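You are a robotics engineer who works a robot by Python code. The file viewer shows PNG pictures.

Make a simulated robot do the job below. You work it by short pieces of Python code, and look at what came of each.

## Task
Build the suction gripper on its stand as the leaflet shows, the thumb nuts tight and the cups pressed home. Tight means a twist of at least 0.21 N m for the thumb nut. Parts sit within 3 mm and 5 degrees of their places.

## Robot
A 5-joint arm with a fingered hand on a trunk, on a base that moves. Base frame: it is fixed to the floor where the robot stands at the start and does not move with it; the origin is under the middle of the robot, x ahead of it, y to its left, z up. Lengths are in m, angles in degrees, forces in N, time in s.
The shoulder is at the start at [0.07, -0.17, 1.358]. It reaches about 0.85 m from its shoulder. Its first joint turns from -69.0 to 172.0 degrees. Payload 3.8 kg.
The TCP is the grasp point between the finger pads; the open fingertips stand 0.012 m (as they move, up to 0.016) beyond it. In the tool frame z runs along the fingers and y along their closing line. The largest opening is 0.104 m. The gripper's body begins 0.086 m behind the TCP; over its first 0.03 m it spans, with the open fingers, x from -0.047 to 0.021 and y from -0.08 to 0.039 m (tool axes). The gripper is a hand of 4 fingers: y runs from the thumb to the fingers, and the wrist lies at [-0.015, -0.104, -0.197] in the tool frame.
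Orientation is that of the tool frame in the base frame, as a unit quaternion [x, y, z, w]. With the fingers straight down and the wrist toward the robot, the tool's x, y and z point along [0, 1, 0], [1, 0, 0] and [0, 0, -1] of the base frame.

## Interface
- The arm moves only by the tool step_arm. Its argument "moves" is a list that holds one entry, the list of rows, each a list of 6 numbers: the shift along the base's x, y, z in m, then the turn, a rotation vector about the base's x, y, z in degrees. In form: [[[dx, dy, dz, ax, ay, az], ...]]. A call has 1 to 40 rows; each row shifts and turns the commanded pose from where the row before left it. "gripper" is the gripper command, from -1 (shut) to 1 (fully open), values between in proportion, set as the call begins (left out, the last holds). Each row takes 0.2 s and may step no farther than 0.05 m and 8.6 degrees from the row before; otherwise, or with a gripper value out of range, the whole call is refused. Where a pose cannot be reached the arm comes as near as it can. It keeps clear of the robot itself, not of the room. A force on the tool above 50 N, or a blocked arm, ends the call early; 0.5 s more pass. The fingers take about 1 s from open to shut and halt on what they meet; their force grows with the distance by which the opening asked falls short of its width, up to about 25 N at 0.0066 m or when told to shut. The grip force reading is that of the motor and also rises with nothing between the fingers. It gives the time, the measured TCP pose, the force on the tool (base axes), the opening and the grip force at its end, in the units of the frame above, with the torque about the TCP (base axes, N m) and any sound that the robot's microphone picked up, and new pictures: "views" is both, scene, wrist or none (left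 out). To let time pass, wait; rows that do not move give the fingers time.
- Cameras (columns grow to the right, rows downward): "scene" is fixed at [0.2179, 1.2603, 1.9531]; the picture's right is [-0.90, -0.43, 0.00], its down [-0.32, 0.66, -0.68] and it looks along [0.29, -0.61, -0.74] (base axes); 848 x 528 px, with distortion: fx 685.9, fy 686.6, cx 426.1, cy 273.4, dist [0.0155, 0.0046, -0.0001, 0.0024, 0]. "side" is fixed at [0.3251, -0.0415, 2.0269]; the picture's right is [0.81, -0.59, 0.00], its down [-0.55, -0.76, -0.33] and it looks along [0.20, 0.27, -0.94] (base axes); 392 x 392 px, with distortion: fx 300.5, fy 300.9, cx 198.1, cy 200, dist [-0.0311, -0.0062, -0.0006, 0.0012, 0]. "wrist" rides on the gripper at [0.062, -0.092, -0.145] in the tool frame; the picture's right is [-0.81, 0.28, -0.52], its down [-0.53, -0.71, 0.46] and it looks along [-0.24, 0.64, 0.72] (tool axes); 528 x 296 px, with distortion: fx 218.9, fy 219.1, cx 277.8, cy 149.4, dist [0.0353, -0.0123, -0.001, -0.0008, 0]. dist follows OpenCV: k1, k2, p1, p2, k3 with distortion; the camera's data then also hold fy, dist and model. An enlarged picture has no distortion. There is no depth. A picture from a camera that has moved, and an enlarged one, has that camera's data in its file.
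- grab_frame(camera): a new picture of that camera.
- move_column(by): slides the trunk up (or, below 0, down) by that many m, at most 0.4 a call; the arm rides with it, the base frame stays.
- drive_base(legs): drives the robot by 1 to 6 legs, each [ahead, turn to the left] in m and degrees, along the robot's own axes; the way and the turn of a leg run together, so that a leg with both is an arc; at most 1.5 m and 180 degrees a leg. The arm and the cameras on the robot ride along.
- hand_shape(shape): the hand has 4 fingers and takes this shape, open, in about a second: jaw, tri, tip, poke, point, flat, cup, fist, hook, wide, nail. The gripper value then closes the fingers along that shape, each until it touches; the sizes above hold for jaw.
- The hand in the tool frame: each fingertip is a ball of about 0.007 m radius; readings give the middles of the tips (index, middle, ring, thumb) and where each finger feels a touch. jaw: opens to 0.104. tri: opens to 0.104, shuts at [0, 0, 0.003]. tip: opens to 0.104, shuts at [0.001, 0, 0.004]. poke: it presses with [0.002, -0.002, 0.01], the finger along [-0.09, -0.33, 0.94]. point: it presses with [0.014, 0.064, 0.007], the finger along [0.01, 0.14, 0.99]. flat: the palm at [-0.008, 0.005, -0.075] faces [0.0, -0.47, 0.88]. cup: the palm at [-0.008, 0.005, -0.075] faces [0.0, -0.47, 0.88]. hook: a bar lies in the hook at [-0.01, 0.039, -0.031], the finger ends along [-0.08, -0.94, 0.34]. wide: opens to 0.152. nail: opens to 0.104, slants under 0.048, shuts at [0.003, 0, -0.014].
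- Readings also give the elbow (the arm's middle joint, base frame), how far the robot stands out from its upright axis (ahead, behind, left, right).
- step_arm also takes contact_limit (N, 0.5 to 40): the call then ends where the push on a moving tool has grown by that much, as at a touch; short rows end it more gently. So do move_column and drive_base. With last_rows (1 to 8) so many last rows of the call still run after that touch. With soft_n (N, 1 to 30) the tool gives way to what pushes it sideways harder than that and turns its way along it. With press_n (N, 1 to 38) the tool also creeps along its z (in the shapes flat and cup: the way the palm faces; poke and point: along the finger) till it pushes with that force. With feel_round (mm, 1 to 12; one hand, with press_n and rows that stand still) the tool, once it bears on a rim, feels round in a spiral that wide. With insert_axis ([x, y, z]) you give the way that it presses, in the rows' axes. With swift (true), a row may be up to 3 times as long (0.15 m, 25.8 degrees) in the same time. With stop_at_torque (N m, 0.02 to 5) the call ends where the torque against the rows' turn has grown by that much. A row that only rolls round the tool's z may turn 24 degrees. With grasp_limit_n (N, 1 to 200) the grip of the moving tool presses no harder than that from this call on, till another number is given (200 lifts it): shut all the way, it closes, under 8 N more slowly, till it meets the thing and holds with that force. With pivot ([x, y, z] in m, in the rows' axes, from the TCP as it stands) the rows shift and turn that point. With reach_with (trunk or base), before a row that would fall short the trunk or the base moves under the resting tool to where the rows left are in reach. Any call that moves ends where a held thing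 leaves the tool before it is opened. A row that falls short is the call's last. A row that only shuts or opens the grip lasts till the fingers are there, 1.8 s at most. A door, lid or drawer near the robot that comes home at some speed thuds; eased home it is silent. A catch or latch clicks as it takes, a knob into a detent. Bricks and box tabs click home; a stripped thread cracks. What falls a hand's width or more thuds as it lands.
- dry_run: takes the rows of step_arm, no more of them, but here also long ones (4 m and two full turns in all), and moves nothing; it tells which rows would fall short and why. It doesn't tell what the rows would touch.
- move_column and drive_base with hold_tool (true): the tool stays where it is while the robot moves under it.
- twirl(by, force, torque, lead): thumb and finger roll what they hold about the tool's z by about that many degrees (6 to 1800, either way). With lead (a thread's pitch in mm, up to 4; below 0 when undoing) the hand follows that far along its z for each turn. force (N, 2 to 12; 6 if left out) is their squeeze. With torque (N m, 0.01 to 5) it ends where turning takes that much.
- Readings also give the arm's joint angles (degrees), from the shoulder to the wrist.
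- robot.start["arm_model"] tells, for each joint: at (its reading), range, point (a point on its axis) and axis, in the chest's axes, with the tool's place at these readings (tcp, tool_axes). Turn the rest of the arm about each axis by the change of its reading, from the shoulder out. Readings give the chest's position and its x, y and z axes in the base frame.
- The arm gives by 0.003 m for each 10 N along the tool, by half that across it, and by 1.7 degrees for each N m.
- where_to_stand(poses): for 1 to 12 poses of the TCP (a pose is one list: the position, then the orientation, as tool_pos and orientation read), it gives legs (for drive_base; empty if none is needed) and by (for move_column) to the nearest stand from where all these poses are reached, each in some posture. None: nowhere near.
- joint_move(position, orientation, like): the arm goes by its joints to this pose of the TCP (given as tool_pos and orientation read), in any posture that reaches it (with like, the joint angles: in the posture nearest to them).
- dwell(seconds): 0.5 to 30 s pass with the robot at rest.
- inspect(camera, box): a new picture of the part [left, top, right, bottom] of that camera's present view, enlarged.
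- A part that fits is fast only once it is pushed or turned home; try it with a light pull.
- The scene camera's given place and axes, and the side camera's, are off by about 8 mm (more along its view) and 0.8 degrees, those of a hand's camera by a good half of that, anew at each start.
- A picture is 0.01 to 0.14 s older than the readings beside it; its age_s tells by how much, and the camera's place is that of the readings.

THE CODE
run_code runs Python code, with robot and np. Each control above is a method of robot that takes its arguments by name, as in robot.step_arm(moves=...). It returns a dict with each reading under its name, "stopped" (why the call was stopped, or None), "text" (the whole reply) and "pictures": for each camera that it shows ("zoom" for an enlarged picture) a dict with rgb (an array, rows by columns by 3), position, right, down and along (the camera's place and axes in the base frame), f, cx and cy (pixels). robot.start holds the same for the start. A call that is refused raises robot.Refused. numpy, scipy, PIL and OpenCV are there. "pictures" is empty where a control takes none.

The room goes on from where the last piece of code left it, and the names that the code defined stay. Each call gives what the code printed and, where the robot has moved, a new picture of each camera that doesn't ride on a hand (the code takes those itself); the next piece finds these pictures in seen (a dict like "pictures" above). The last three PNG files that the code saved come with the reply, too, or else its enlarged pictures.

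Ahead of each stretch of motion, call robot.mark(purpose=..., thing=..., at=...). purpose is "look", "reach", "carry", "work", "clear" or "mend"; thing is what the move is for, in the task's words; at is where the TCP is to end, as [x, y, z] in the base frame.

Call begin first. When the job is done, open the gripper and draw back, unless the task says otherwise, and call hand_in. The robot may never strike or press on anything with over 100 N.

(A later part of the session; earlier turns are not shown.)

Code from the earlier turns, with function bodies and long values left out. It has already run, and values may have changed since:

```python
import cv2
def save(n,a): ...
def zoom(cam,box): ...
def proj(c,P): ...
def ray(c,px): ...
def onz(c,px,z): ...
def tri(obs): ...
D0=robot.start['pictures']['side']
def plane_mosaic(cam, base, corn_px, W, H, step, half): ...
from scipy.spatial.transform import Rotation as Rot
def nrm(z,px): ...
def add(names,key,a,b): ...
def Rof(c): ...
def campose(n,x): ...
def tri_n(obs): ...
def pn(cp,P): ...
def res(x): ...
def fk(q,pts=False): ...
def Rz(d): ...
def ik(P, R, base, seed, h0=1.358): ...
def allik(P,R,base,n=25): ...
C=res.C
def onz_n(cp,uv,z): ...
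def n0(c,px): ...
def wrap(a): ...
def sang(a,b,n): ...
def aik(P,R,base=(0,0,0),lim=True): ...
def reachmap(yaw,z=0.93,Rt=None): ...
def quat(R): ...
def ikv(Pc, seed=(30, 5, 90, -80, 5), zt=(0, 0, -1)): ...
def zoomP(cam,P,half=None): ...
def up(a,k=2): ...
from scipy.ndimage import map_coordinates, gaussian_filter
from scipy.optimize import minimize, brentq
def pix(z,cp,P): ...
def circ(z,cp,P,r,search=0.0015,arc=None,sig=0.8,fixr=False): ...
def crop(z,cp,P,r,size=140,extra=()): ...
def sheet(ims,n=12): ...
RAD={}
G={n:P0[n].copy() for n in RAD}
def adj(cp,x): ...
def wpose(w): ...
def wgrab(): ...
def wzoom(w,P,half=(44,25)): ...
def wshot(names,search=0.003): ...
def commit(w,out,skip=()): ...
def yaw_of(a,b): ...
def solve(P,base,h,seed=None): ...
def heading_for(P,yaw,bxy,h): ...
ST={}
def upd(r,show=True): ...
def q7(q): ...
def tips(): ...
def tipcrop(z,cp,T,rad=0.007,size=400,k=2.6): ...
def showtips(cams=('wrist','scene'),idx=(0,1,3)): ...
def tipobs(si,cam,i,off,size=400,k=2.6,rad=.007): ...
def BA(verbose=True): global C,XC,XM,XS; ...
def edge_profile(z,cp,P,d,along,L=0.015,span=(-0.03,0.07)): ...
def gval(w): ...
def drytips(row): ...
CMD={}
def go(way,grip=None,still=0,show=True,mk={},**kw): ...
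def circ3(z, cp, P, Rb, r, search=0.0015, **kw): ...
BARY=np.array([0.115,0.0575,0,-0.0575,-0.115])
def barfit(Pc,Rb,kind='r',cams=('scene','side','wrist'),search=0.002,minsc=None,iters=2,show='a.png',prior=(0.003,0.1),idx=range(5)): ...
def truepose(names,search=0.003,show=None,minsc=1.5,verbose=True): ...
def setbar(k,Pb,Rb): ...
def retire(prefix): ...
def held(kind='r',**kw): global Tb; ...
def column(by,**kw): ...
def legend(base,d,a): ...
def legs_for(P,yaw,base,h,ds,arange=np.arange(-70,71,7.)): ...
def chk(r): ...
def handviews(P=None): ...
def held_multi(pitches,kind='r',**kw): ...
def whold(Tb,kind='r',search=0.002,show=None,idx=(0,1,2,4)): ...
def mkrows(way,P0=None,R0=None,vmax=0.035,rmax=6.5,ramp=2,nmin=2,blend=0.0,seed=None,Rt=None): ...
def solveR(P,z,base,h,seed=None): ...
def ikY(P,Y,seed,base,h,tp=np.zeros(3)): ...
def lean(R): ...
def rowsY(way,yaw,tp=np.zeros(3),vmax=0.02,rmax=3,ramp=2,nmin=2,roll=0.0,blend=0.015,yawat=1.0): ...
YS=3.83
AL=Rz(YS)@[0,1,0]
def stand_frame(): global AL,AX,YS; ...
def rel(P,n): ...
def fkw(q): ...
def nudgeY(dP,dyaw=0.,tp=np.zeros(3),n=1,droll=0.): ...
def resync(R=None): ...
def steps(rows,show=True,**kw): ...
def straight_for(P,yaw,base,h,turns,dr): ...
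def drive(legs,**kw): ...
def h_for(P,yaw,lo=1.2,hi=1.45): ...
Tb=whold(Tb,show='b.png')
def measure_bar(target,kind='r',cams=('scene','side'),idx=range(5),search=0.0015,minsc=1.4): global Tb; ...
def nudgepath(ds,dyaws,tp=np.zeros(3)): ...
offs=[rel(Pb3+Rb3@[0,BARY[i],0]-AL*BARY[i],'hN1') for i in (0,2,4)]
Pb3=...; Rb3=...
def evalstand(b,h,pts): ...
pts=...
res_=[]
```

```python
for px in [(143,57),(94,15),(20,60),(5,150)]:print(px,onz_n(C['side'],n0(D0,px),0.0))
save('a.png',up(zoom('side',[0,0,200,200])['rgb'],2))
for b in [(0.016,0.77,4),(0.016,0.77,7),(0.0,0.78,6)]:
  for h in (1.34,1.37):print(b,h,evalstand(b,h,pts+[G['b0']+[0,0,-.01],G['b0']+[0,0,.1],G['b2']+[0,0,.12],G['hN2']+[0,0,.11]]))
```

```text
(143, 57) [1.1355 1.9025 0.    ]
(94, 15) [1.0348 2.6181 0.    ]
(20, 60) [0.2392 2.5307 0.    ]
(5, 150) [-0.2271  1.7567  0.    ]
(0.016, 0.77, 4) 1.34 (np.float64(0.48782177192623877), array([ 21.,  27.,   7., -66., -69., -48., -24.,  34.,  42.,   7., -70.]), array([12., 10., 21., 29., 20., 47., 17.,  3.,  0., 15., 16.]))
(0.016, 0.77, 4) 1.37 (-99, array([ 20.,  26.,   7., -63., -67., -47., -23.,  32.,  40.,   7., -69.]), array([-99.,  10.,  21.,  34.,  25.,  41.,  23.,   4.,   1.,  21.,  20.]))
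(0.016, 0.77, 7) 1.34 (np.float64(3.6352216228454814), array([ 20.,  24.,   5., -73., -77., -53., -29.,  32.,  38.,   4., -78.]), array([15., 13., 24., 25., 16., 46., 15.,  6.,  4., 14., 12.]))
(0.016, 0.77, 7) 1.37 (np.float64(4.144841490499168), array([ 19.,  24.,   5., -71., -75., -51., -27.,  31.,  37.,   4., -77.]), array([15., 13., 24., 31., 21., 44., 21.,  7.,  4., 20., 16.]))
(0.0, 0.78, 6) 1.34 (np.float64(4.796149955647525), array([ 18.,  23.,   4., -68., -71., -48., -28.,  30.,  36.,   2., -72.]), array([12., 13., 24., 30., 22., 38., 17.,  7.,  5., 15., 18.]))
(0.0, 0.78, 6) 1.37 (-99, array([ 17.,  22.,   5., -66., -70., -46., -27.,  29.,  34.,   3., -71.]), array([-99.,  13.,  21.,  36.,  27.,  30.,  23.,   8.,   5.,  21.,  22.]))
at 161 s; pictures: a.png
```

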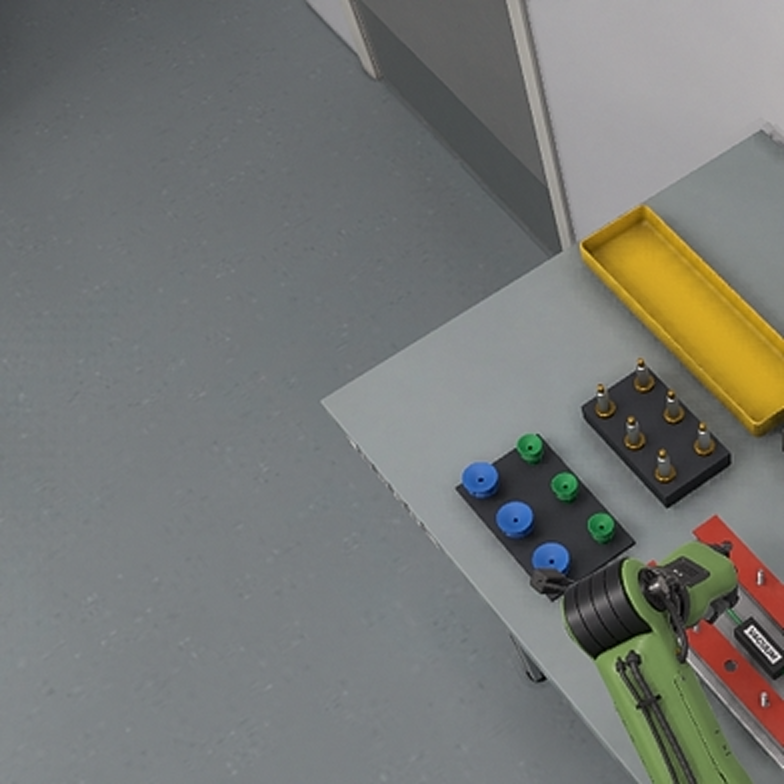

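```python
bt=(0.03,0.77,4.0)
dv=np.array(bt[:2])-ST['base'][:2];ch=np.degrees(np.arctan2(dv[1],dv[0]));a1=2*(ch-ST['base'][2]);d1=np.linalg.norm(dv)/np.sinc(np.radians(a1)/2/np.pi)
Ph=G['fF2']+[0,0,0.115]
relp=Rz(bt[2]).T@(Ph-[bt[0],bt[1],0]);Pw=Rz(ST['base'][2])@relp+[ST['base'][0],ST['base'][1],0];print(a1,d1,Pw)
robot.mark(purpose='reach',thing='stem 1',at=(G['fF2']+[0,0,0.023]).tolist())
chk(upd(robot.hand_shape(shape='tri')))
chk(column(1.34-ST['h']))
mid=Rz(ST['base'][2])@[0.66,-0.33,1.03]+[ST['base'][0],ST['base'][1],0]
chk(go([mid,Pw],grip=0.028,mk=dict(vmax=.045,rmax=8,blend=.1)))
chk(drive([[d1,a1],[0,bt[2]-ST['base'][2]-a1]]))
print(evalstand(ST['base'],ST['h'],pts));print(ST['fingertips'])
FN=['fF0','fF1','fF2','fN0','fN1','fN2']
w,out,ims=wshot(FN+['g0','g1','g2'],0.003)
for o in out:print(o[0],o[2],end='; ')
save('a.png',sheet(ims,9));save('b.png',up(w['rgb'],2))
```

```text
-5.682960267670694 0.9389747993104802 [0.1323 0.5528 0.996 ]
t 161.7 P [0.5737 0.4428 1.0121] yaw 20.62 tilt [0.07 0.09] F [-0.4, -0.5, 0.2] T [-0.04, -0.01, 0.01] w 0.0952 gf 0.0 stop None
t 163.2 P [0.5743 0.4439 1.0576] yaw 20.62 tilt [0. 0.] F [-0.2, 0.0, 0.1] T [-0.01, 0.0, -0.01] w 0.0971 gf 0.1 stop None
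    h 1.3399 cmd-read [-0.8 -0.9  0.1]
t 169.6 P [0.1336 0.5531 0.9956] yaw 98.72 tilt [-0.12  0.11] F [0.8, 0.6, -0.1] T [0.04, -0.01, 0.02] w 0.0297 gf 0.0 stop None
    joints allow a turn about the tool's z of: [0.0, 0.0]
    aim [0.1323 0.5528 0.996 ] yaw 98.73 err [ 1.3  0.3 -0.4] rows 13 margin 21
t 178.2 P [0.7398 0.7002 0.9959] yaw 8.92 tilt [-0.01  0.16] F [0.3, 0.7, 0.0] T [0.04, 0.03, -0.01] w 0.0297 gf 0.0 stop None
    base [0.0176 0.7641 5.3246] 1.3374 cmd-read [-0.6  0.3 -1.7]
(np.float64(10.360253973955972), array([ 22.,  27.,   7., -69., -72., -50., -25.]), array([13., 10., 22., 26., 17., 46., 16.]))
[[0.0078, 0.0215, 0.0039], [-0.0081, 0.0212, 0.0043], [-0.0248, -0.0064, -0.0549], [0.0002, -0.0213, 0.0022]]
fF0 [ 0.0014 -0.0017  0.    ]; fF1 [ 0.0014 -0.0018  0.    ]; fF2 [ 0.0013 -0.0019  0.    ]; fN0 [ 0.0013 -0.0017  0.    ]; fN1 [ 0.0013 -0.0018  0.    ]; fN2 [ 0.0013 -0.0019  0.    ];
at 178 s; pictures: scene, side, a.png, b.png
```

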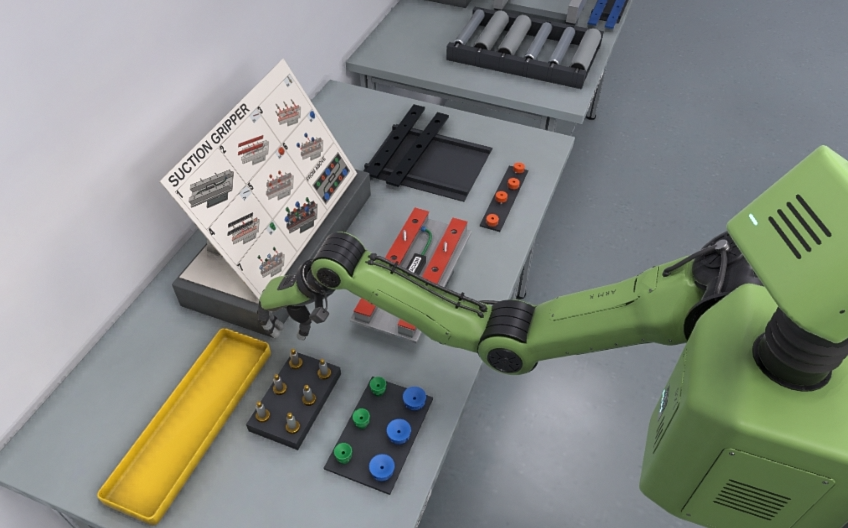

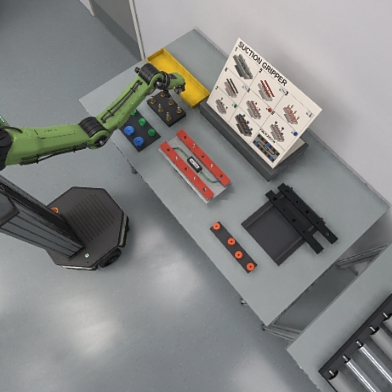

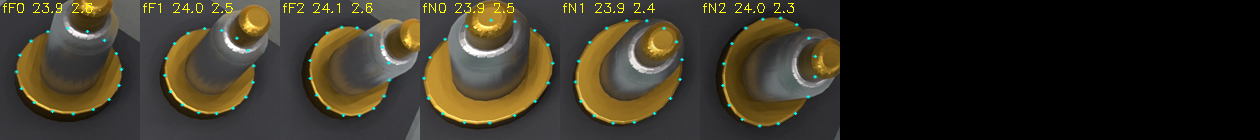

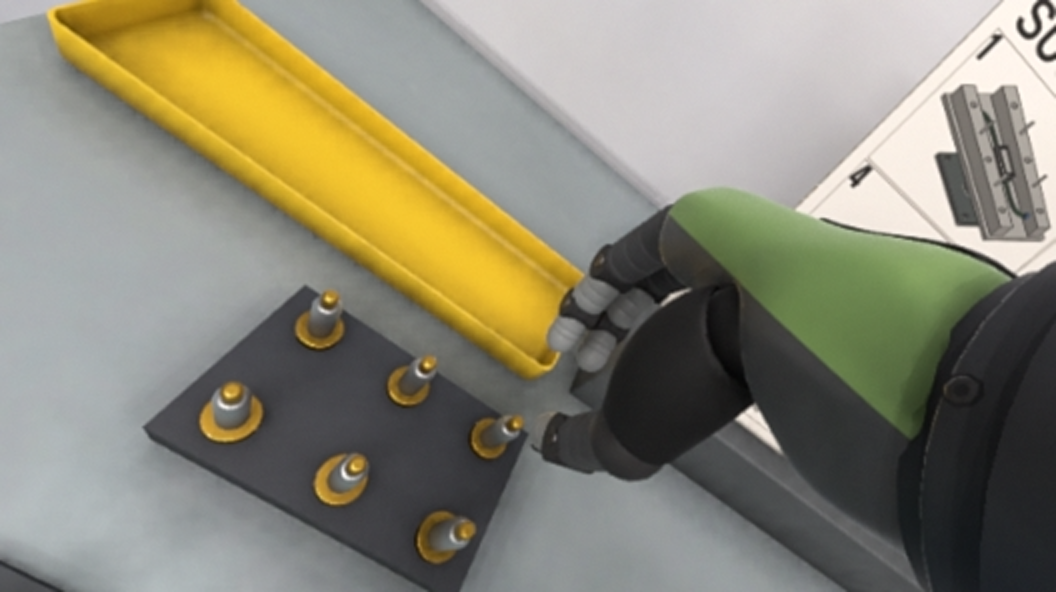

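```python
def tool_at(P,tp,z=(0,0,-1.)):
    """TCP such that tool point tp is at P, tool upright"""
    Pt=np.array(P,float)
    for _ in range(2):
        q,R,m=solveR(Pt,np.array(z),ST['base'],ST['h']);Pt=P-R@tp
    return Pt
def nudgeZ(ds,dtilt=None,tp=np.zeros(3)):
    """relative rows from the measured joints: tool point tp follows the offsets ds; the tool's z is kept (or turned by dtilt)"""
    q=ST['q'];Pp,Rp=fkw(q);P0=Pp+Rp@tp;z0=Rp[:,2].copy();rows=[];n=len(ds)
    for i,d in enumerate(ds):
        z=z0 if dtilt is None else Rot.from_rotvec(np.array(dtilt)*min(1,(i+1)/min(n,2))).as_matrix()@z0
        R=Rp
        for _ in range(2 if np.any(tp) else 1):
            Pt=P0+np.array(d)-R@tp;q,R,m=solveR(Pt,z,ST['base'],ST['h'],q)
        assert m>0.3
        rows.append(np.r_[Pt-Pp,np.degrees(Rot.from_matrix(R@Rp.T).as_rotvec())]);Pp=Pt;Rp=R
    return rows
TPS=np.array([0,0.001,0.0235])
n='fF2'
Pg=tool_at(G[n],TPS)
chk(go([Pg+[0,0,0.04],Pg],mk=dict(vmax=.02,blend=.02)))
Pt,Rt=truepose(FN,show='a.png',minsc=1.8)
print('flange in tool',((G[n]-Pt)@Rt*1e3).round(1),ST['base'])
save('c.png',handviews())
```

```text
t 179.9 P [0.747  0.6901 0.9049] yaw 7.29 tilt [-0.08 -0.09] F [0.1, -0.3, 0.1] T [0.04, -0.01, 0.0] w 0.0297 gf 0.0 stop None
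    joints allow a turn about the tool's z of: [0.0, 0.0]
    aim [0.7482 0.6911 0.9045] yaw 7.11 err [-1.2 -1.   0.4] rows 7 margin 21
true [0.7464 0.6907 0.9051] d(mm) [-0.6  0.6  0.2] drot [ 0.02  0.01 -0.04] n 5 rms 0.3 true-cmd [-1.8 -0.4  0.6]
flange in tool [ 0.2  2.8 24.1] (np.float64(0.0175), np.float64(0.7636), np.float64(5.370799670638372))
at 180 s; pictures: scene, side, a.png, c.png
```

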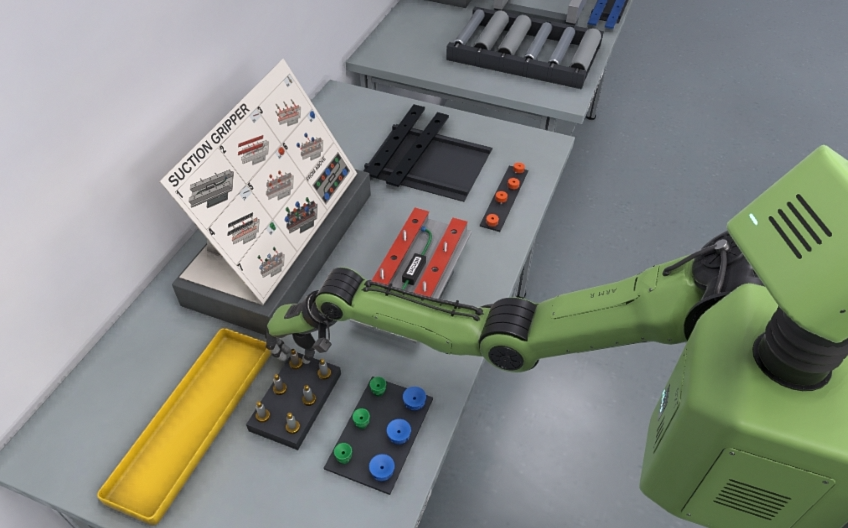

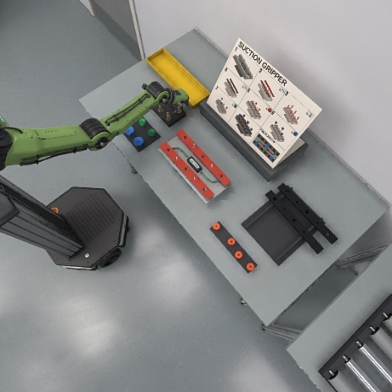

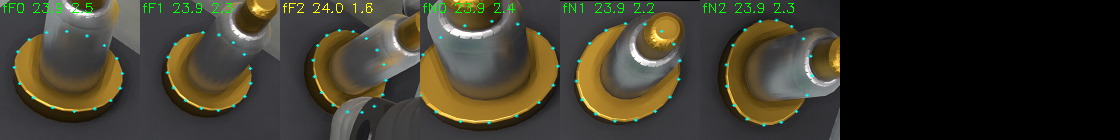

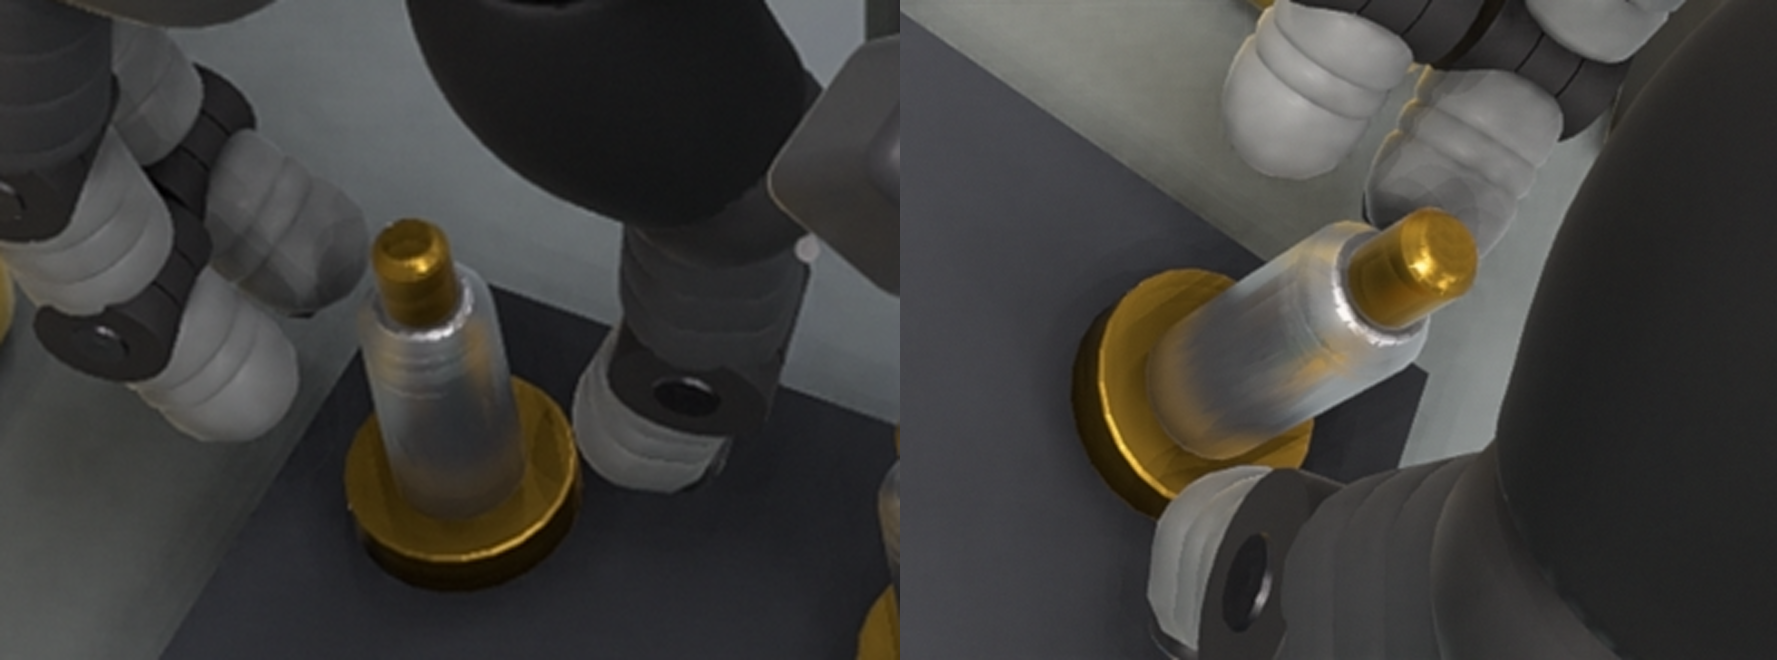

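```python
r=chk(steps([[0]*6],gripper=-1,grasp_limit_n=8));print(ST['fingertips'])
save('c.png',handviews())
```

```text
t 181.4 P [0.7488 0.6907 0.9057] yaw 7.29 tilt [-0.08 -0.09] F [0.5, -1.0, -0.3] T [-0.02, -0.05, 0.0] w 0.0058 gf 5.5 stop None
    mean force: [0.35, -0.1, 0.21] | touch: [[0.005, 0.0034, 0.003], [-0.004, 0.0046, 0.0063], -, [0.0015, -0.0075, 0.0027]] | joints allow a turn about the tool's z of: [0.0, 0.0]
[[0.0092, 0.0089, 0.0038], [-0.0093, 0.0078, 0.004], [-0.0251, -0.0072, -0.0565], [0.0004, -0.0145, 0.0035]]
at 181 s; pictures: scene, side, c.png
```

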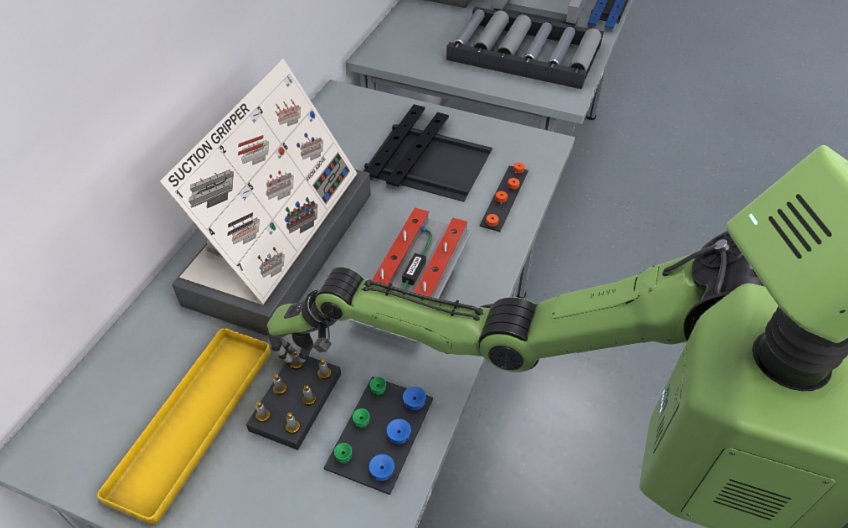

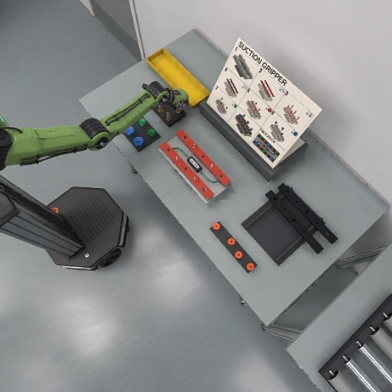

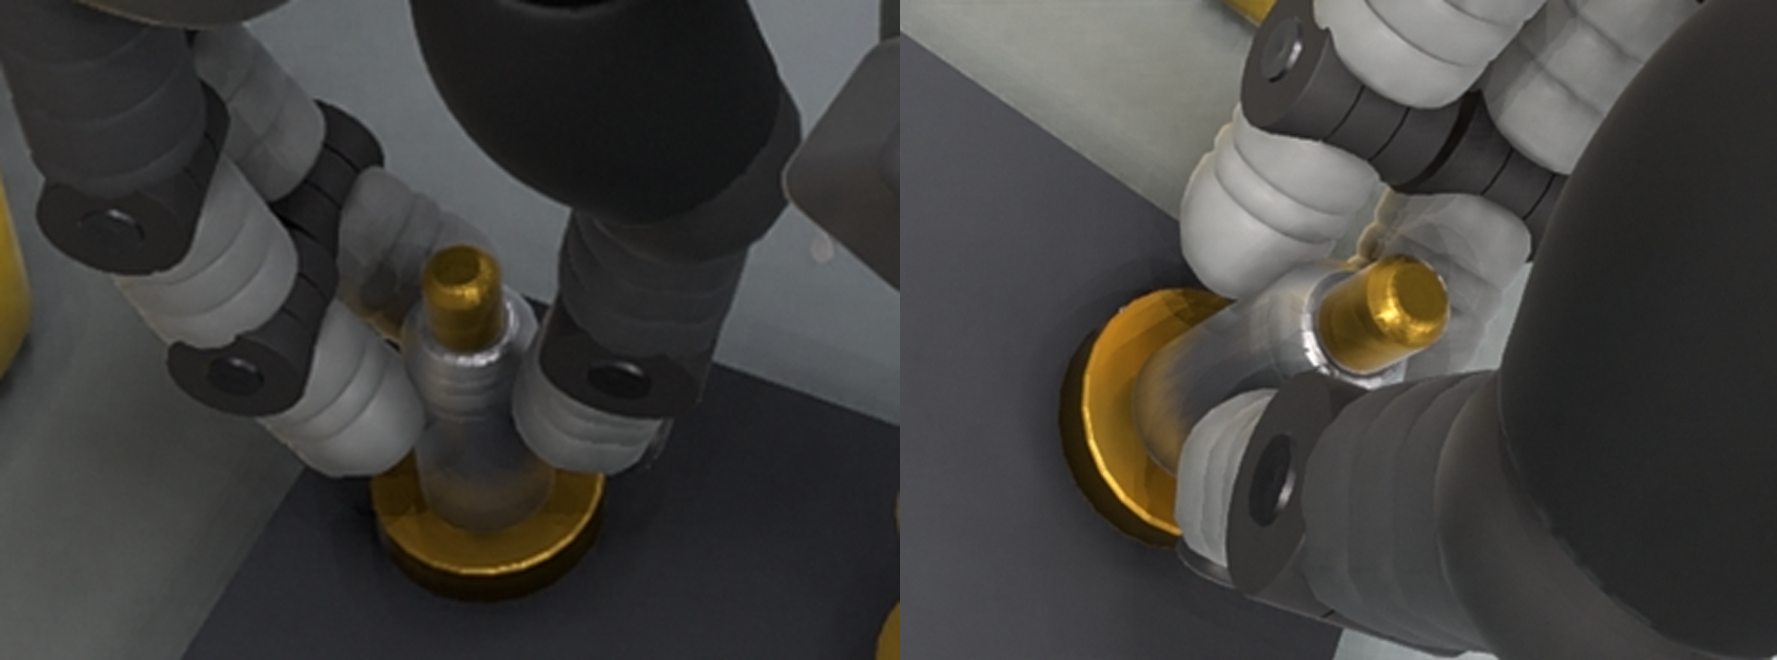

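```python
robot.mark(purpose='carry',thing='stem 1, to the far rail',at=(G['hF2']+[0,0,0.03]).tolist())
chk(go([CMD['P']+[0,0,0.06]],mk=dict(vmax=.015)));print(ST['fingertips'])
save('c.png',handviews(ST['P']-[0,0,.012]))
save('b.png',up(zoomP('side',ST['P']-[0,0,.02])['rgb'][100:300,100:300],4))
def ruler(z,cp,P,hs,k=5,size=(130,130)):
    c=pix(z,cp,P+[0,0,np.mean(hs)]);M=np.array([[k,0,size[0]*k/2-k*c[0]],[0,k,size[1]*k/2-k*c[1]]]);return cv2.warpAffine(z['rgb'],M,(size[0]*k,size[1]*k),flags=cv2.INTER_CUBIC),M
ims=[]
for cam in('scene','side'):
    P=G['fN1'];z=zoomP(cam,P+[0,0,.02]);im,M=ruler(z,C[cam],P,[0.02],k=5 if cam=='scene' else 10,size=(130,170) if cam=='scene' else (65,85))
    for r_,h_ in[(.012,0),(.012,-.004),(.004,.031),(.004,.0415),(.0027,.043),(.007,0),(.007,.028)]:
        t=np.linspace(0,2*np.pi,28);pp=pix(z,C[cam],P+np.stack([r_*np.cos(t),r_*np.sin(t),h_+0*t],1))
        for p in pp@M[:,:2].T+M[:,2]:cv2.circle(im,(int(p[0]*16),int(p[1]*16)),20,(0,255,255),-1,cv2.LINE_AA,4)
    ims.append(im)
save('a.png',np.hstack(ims))
```

```text
t 183.0 P [0.7478 0.6912 0.9649] yaw 7.38 tilt [-0.17  0.15] F [0.1, -0.8, -0.3] T [0.01, -0.03, -0.02] w 0.0065 gf 7.6 stop None
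    touch: [[0.0062, 0.0053, 0.0044], [-0.0047, 0.0038, 0.0038], -, [0.0012, -0.0076, 0.0021]] | joints allow a turn about the tool's z of: [0.0, 0.0]
    aim [0.7482 0.6911 0.9645] yaw 7.23 err [-0.4  0.1  0.4] rows 6 margin 22
[[0.0092, 0.0089, 0.0038], [-0.0094, 0.0067, 0.0049], [-0.0252, -0.0039, -0.0661], [0.0005, -0.0122, 0.0026]]
at 183 s; pictures: scene, side, c.png, b.png, a.png
```

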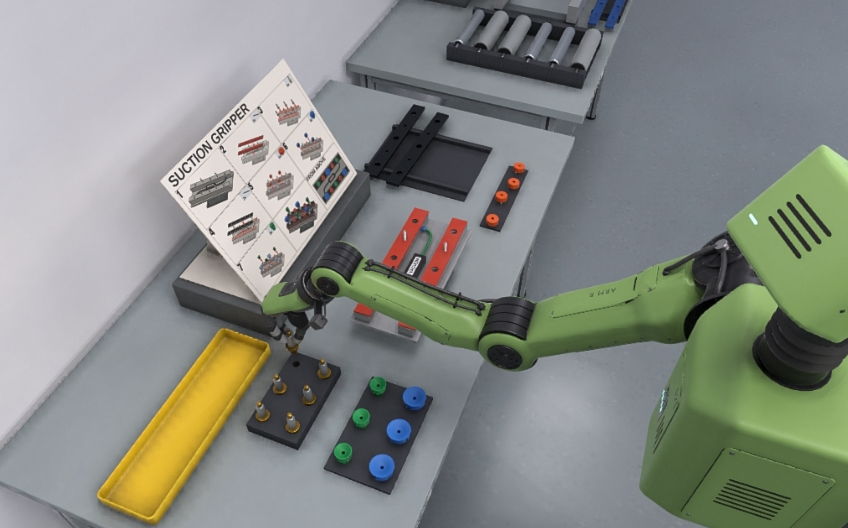

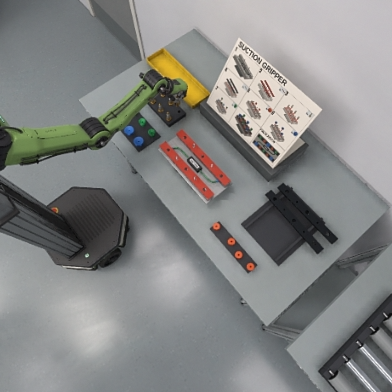

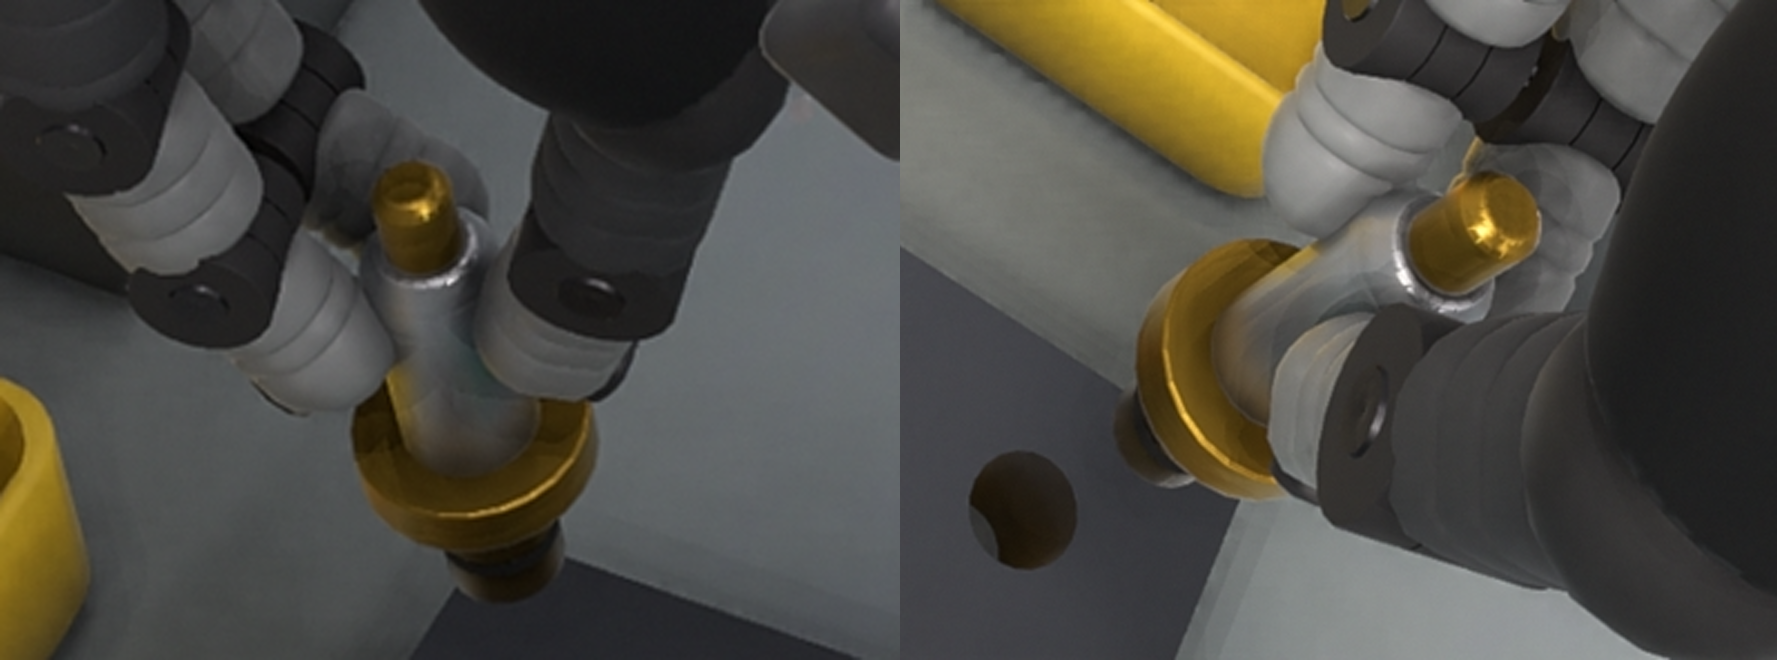

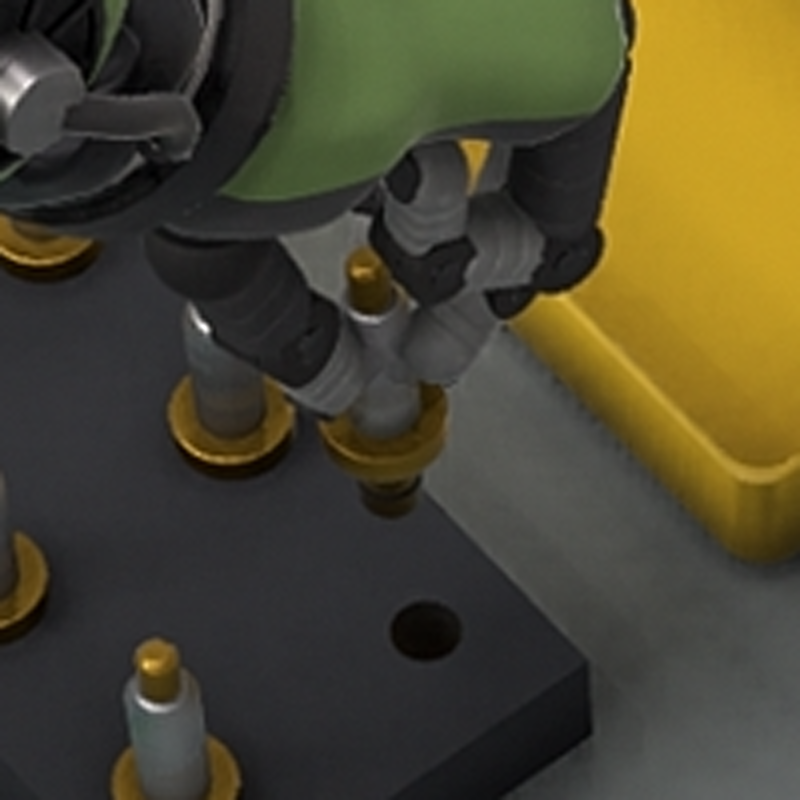

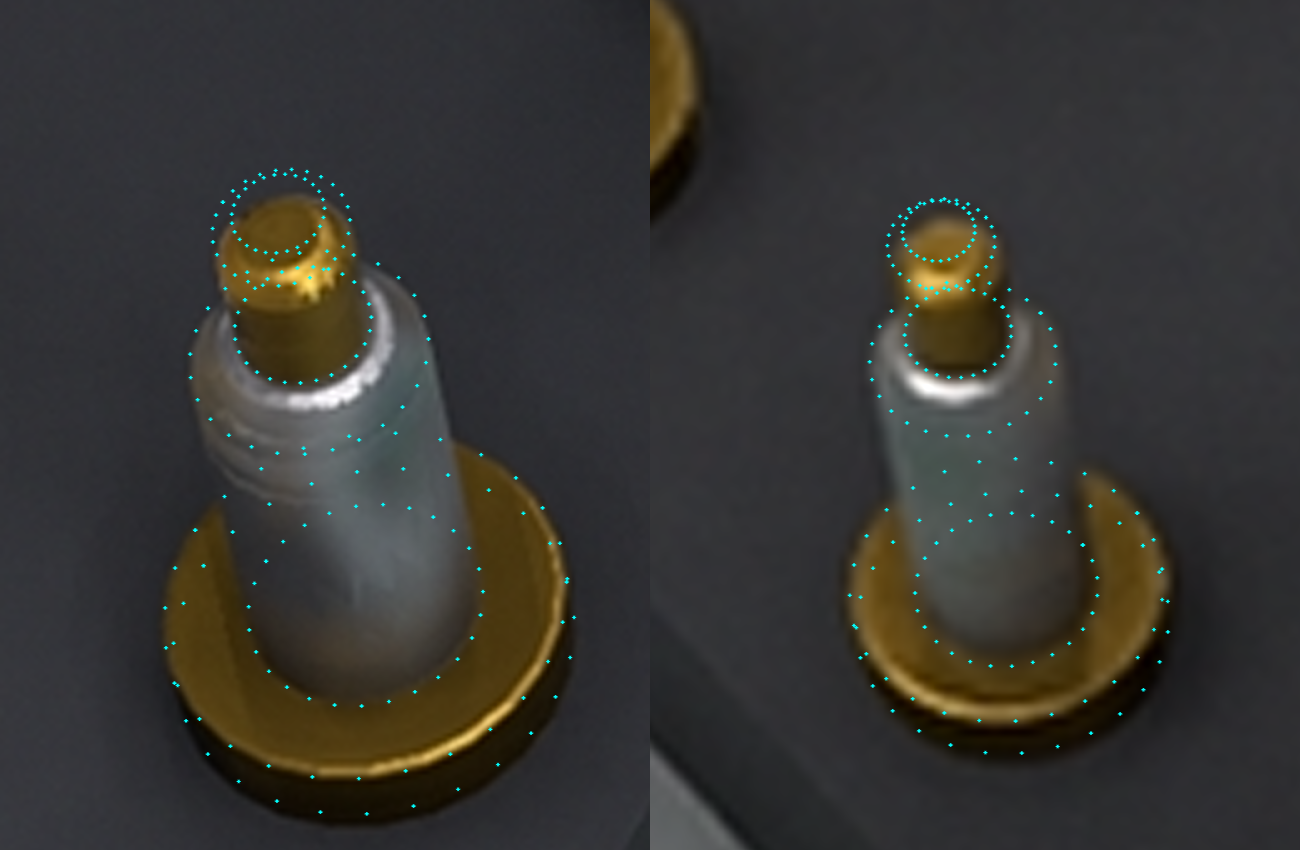

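```python
def chan(z,kind):
    key='_c'+kind
    if key not in z:
        a=gaussian_filter(z['rgb'].astype(float),(0.8,0.8,0));R_,G_,B_=a[...,0],a[...,1],a[...,2];s=a.sum(2)+25
        z[key]={'brass':(R_-B_)/s,'orange':(R_-G_)/s,'blue':(B_-R_)/s,'green':(G_-R_)/s}[kind]
    return z[key]
TH=np.linspace(0,2*np.pi,48,endpoint=False)
def frame_of(a):
    a=np.array(a)/np.linalg.norm(a);e1=np.cross([0,1.,0],a);e1/=np.linalg.norm(e1);return e1,np.cross(a,e1),a
def outline(z,cp,P,a,circles,n=90):
    e1,e2,a=frame_of(a);ring=np.outer(np.cos(TH),e1)+np.outer(np.sin(TH),e2)
    pp=pix(z,cp,np.concatenate([P+a*h+r*ring for r,h in circles]))
    hull=pp[cv2.convexHull(pp.astype(np.float32),returnPoints=False)[:,0]];hull=np.vstack([hull,hull[:1]])
    s=np.r_[0,np.cumsum(np.linalg.norm(np.diff(hull,axis=0),axis=1))];u=(np.arange(n)+.5)/n*s[-1]
    f=lambda u:np.stack([np.interp(u%s[-1],s,hull[:,k]) for k in range(2)],1)
    p=f(u);t=f(u+1)-f(u-1);t/=np.linalg.norm(t,axis=1)[:,None]+1e-9;nr=np.stack([t[:,1],-t[:,0]],1)
    nr*=np.sign(((p-p.mean(0))*nr).sum(1))[:,None];return p,nr,s[-1]
def silscore(z,cp,P,a,parts,kind,d=1.5):
    im=chan(z,kind);tot=0
    for circles in parts:
        p,nr,L=outline(z,cp,P,a,circles)
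        v=map_coordinates(im,(p-d*nr).T[::-1],order=1,mode='nearest')-map_coordinates(im,(p+d*nr).T[::-1],order=1,mode='nearest')
        tot+=np.tanh(v/0.25).mean()
    return tot
def silfit(views,P,a,parts,kind,prior=(0.003,0.003,0.002,0.1),hc=0.02,show=None,multi=True):
    """pose of a round part: P on its axis (profile height 0), a its axis; views: (zoom picture, camera pose)"""
    e1,e2,a0=frame_of(a)
    def pose(x):
        a=a0+(e1*x[3]+e2*x[4])*0.03;a/=np.linalg.norm(a)
        return P+a0*hc+(e1*x[0]+e2*x[1]+a0*x[2])*1e-3-a*hc,a
    sg=np.array([prior[0]*1e3,prior[1]*1e3,prior[2]*1e3,prior[3]/0.03,prior[3]/0.03])
    def f(x,d): 
        Pp,aa=pose(x);return -sum(silscore(z,cp,Pp,aa,parts,kind,d*max(1,z['f']/np.linalg.norm(P-cp[0])/4500)) for z,cp in views)+0.004*np.sum((x/sg)**2)
    x=np.zeros(5)
    for d,st in((5,1.2),(2.5,0.5),(1.3,0.2)) if multi else ((2.5,0.5),(1.3,0.2)):
        s=minimize(f,x,args=(d,),method='Nelder-Mead',options=dict(initial_simplex=np.vstack([x,x+np.eye(5)*st]),xatol=0.02,fatol=2e-4,maxfev=500));x=s.x
    Pp,aa=pose(x)
    if show:
        ims=[]
        for z,cp in views:
            o=[outline(z,cp,Pp,aa,c,50)[0] for c in parts];al=np.vstack(o);c=(al.min(0)+al.max(0))/2;k=440/(np.ptp(al,axis=0).max()*1.5)
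            M=np.array([[k,0,220-k*c[0]],[0,k,220-k*c[1]]]);im=cv2.warpAffine(z['rgb'],M,(440,440),flags=cv2.INTER_CUBIC)
            for p in al@M[:,:2].T+M[:,2]:cv2.circle(im,(int(p[0]*16),int(p[1]*16)),16,(0,255,255),-1,cv2.LINE_AA,4)
            ims.append(im)
        silfit.im=np.hstack(ims)
        if show!=True:save(show,silfit.im)
    silfit.sc=[round(silscore(z,cp,Pp,aa,parts,kind),2) for z,cp in views]
    return Pp,aa
def getviews(P,cams,wp=None):
    v=[]
    for cam in cams:
        if cam=='wrist':
            z=wzoom(wgrab(),P,(52,29));v.append((z,wpose(z) if wp is None else wp))
        else:v.append((zoomP(cam,P),C[cam]))
    return v
def stemparts(top=0.0412,base=0.031,th=0.005): return [[(.004,base),(.004,top-.0014),(.0027,top)],[(.012,0),(.012,-th)]]
V=getviews(G['fN1']+[0,0,.02],('scene','side','wrist'),None)[:2]
for top in(.040,.0405,.041,.0415,.042):print(top,[round(silscore(z,cp,G['fN1'],[0,0,1.],stemparts(top)[:1],'brass'),3) for z,cp in V])
STEM=stemparts(0.041)
Ps=ST['P']+ST['R']@[0,0,0.0245]
Pt,Rt=truepose(['fF0','fF1','fN0','fN1','fN2'],minsc=1.8);wp=truepose.cp
for cams in (('scene','side','wrist'),('scene','side'),('wrist',)):
    Pf_,af=silfit(getviews(Ps+[0,0,.018],cams,wp),Ps,[0,0,1.],STEM,'brass',show='a.png' if len(cams)==3 else 'b.png')
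    print(cams,'flange in tool',((Pf_-Pt)@Rt*1e3).round(1),'tilt in tool',np.degrees(af@Rt)[:2].round(1),silfit.sc)
    if len(cams)==3:Pf3,af3=Pf_,af
```

```text
0.04 [np.float64(0.655), np.float64(0.703)]
0.0405 [np.float64(0.634), np.float64(0.703)]
0.041 [np.float64(0.586), np.float64(0.699)]
0.0415 [np.float64(0.526), np.float64(0.69)]
0.042 [np.float64(0.477), np.float64(0.676)]
true [0.7462 0.6925 0.9638] d(mm) [-1.6  1.3 -1.1] drot [ 0.01  0.03 -0.05] n 5 rms 0.7 true-cmd [-2.   1.4 -0.7]
('scene', 'side', 'wrist') flange in tool [ 0.7  0.  22.8] tilt in tool [ 1.6 -0. ] [np.float64(0.95), np.float64(0.99), np.float64(0.78)]
('scene', 'side') flange in tool [ 0.7 -0.1 22.5] tilt in tool [1.9 0.3] [np.float64(0.96), np.float64(1.01)]
('wrist',) flange in tool [-0.1  1.4 25.3] tilt in tool [0.8 0.5] [np.float64(0.85)]
at 183 s; pictures: a.png, b.png
```

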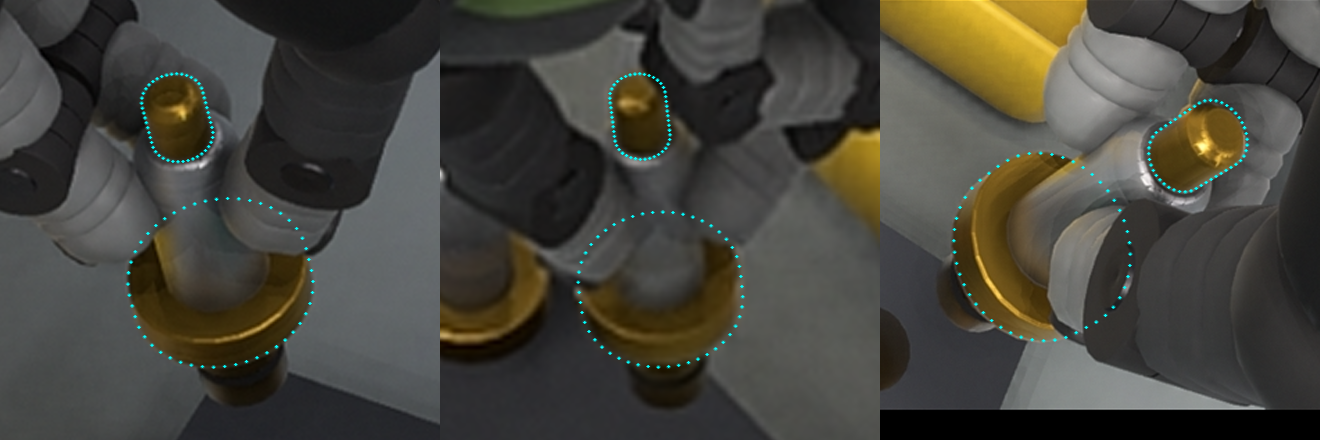

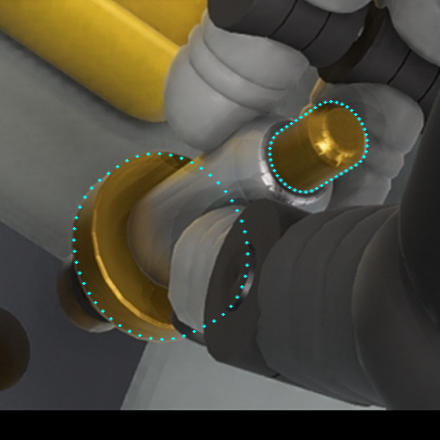

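```python
STEM=stemparts(0.0402)
V=getviews(Pf3,('scene','side'))
for L in(.019,.02,.021,.022,.023,.024,.025):
    out=[]
    for z,cp in V:
        z['_cdark']=-gaussian_filter(z['rgb'].astype(float).mean(2),.8)/150;p,nr,_=outline(z,cp,Pf3,af3,[(.006,-.006),(.006,-L+.001),(.005,-L)]);m=nr[:,1]>.7
        im=chan(z,'brass');out.append(round((map_coordinates(im,(p-1.5*nr)[m].T[::-1],order=1)-map_coordinates(im,(p+1.5*nr)[m].T[::-1],order=1)).mean(),3))
    print(L,out)
HS_=((Pf3-Pt)@Rt,af3@Rt)   # flange centre and axis in the tool frame
PEG=0.023
def stemtip(): return HS_[0]-HS_[1]*PEG
def zfor(ax_tool,P):
    # tool z such that the part's axis stands upright
    z=np.array([0,0,-1.])
    for _ in range(3):
        q,R,m=solveR(P,z,ST['base'],ST['h']);a=R@ax_tool;z=Rot.from_rotvec(np.cross(a,[0,0,1.])).as_matrix()@R[:,2]
    return z
Ph=(G['hF2']+G['R4'])/2;Ph[2]=G['hF2'][2]+0.003+0.006
zt=zfor(HS_[1],Ph+[0,0,.046]);Pg=tool_at(Ph,stemtip(),zt);print(Pg,zt)
chk(go([CMD['P']+[-0.02,-0.04,0.07],np.r_[Pg[0],Pg[1]+0.02,1.035],Pg],mk=dict(vmax=.04,rmax=7.5,blend=.05,Rt=zt)))
save('c.png',handviews(ST['P']-[0,0,.02]))
save('b.png',up(zoomP('side',ST['P']-[0,0,.02])['rgb'][70:330,70:330],3));save('a.png',up(wgrab()['rgb'],2))
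```

```text
0.019 [np.float64(-0.052), np.float64(0.022)]
0.02 [np.float64(-0.076), np.float64(0.04)]
0.021 [np.float64(0.006), np.float64(0.091)]
0.022 [np.float64(0.046), np.float64(0.147)]
0.023 [np.float64(0.102), np.float64(0.16)]
0.024 [np.float64(0.131), np.float64(0.129)]
0.025 [np.float64(0.065), np.float64(0.077)]
[0.6889 0.3007 0.9874] [ 0.022   0.0164 -0.9996]
t 186.2 P [0.6874 0.3004 0.9878] yaw -53.63 tilt [0.87 1.01] F [-0.9, 0.2, -0.6] T [0.0, -0.01, 0.01] w 0.0058 gf 5.6 stop None
    touch: [[0.006, 0.0047, 0.0042], [-0.0044, 0.004, 0.0036], -, [0.0008, -0.0063, 0.003]] | joints allow a turn about the tool's z of: [0.0, 0.0]
    aim [0.6889 0.3007 0.9874] yaw -53.64 err [-1.5 -0.3  0.4] rows 14 margin 22
at 186 s; pictures: scene, side, c.png, b.png, a.png
```

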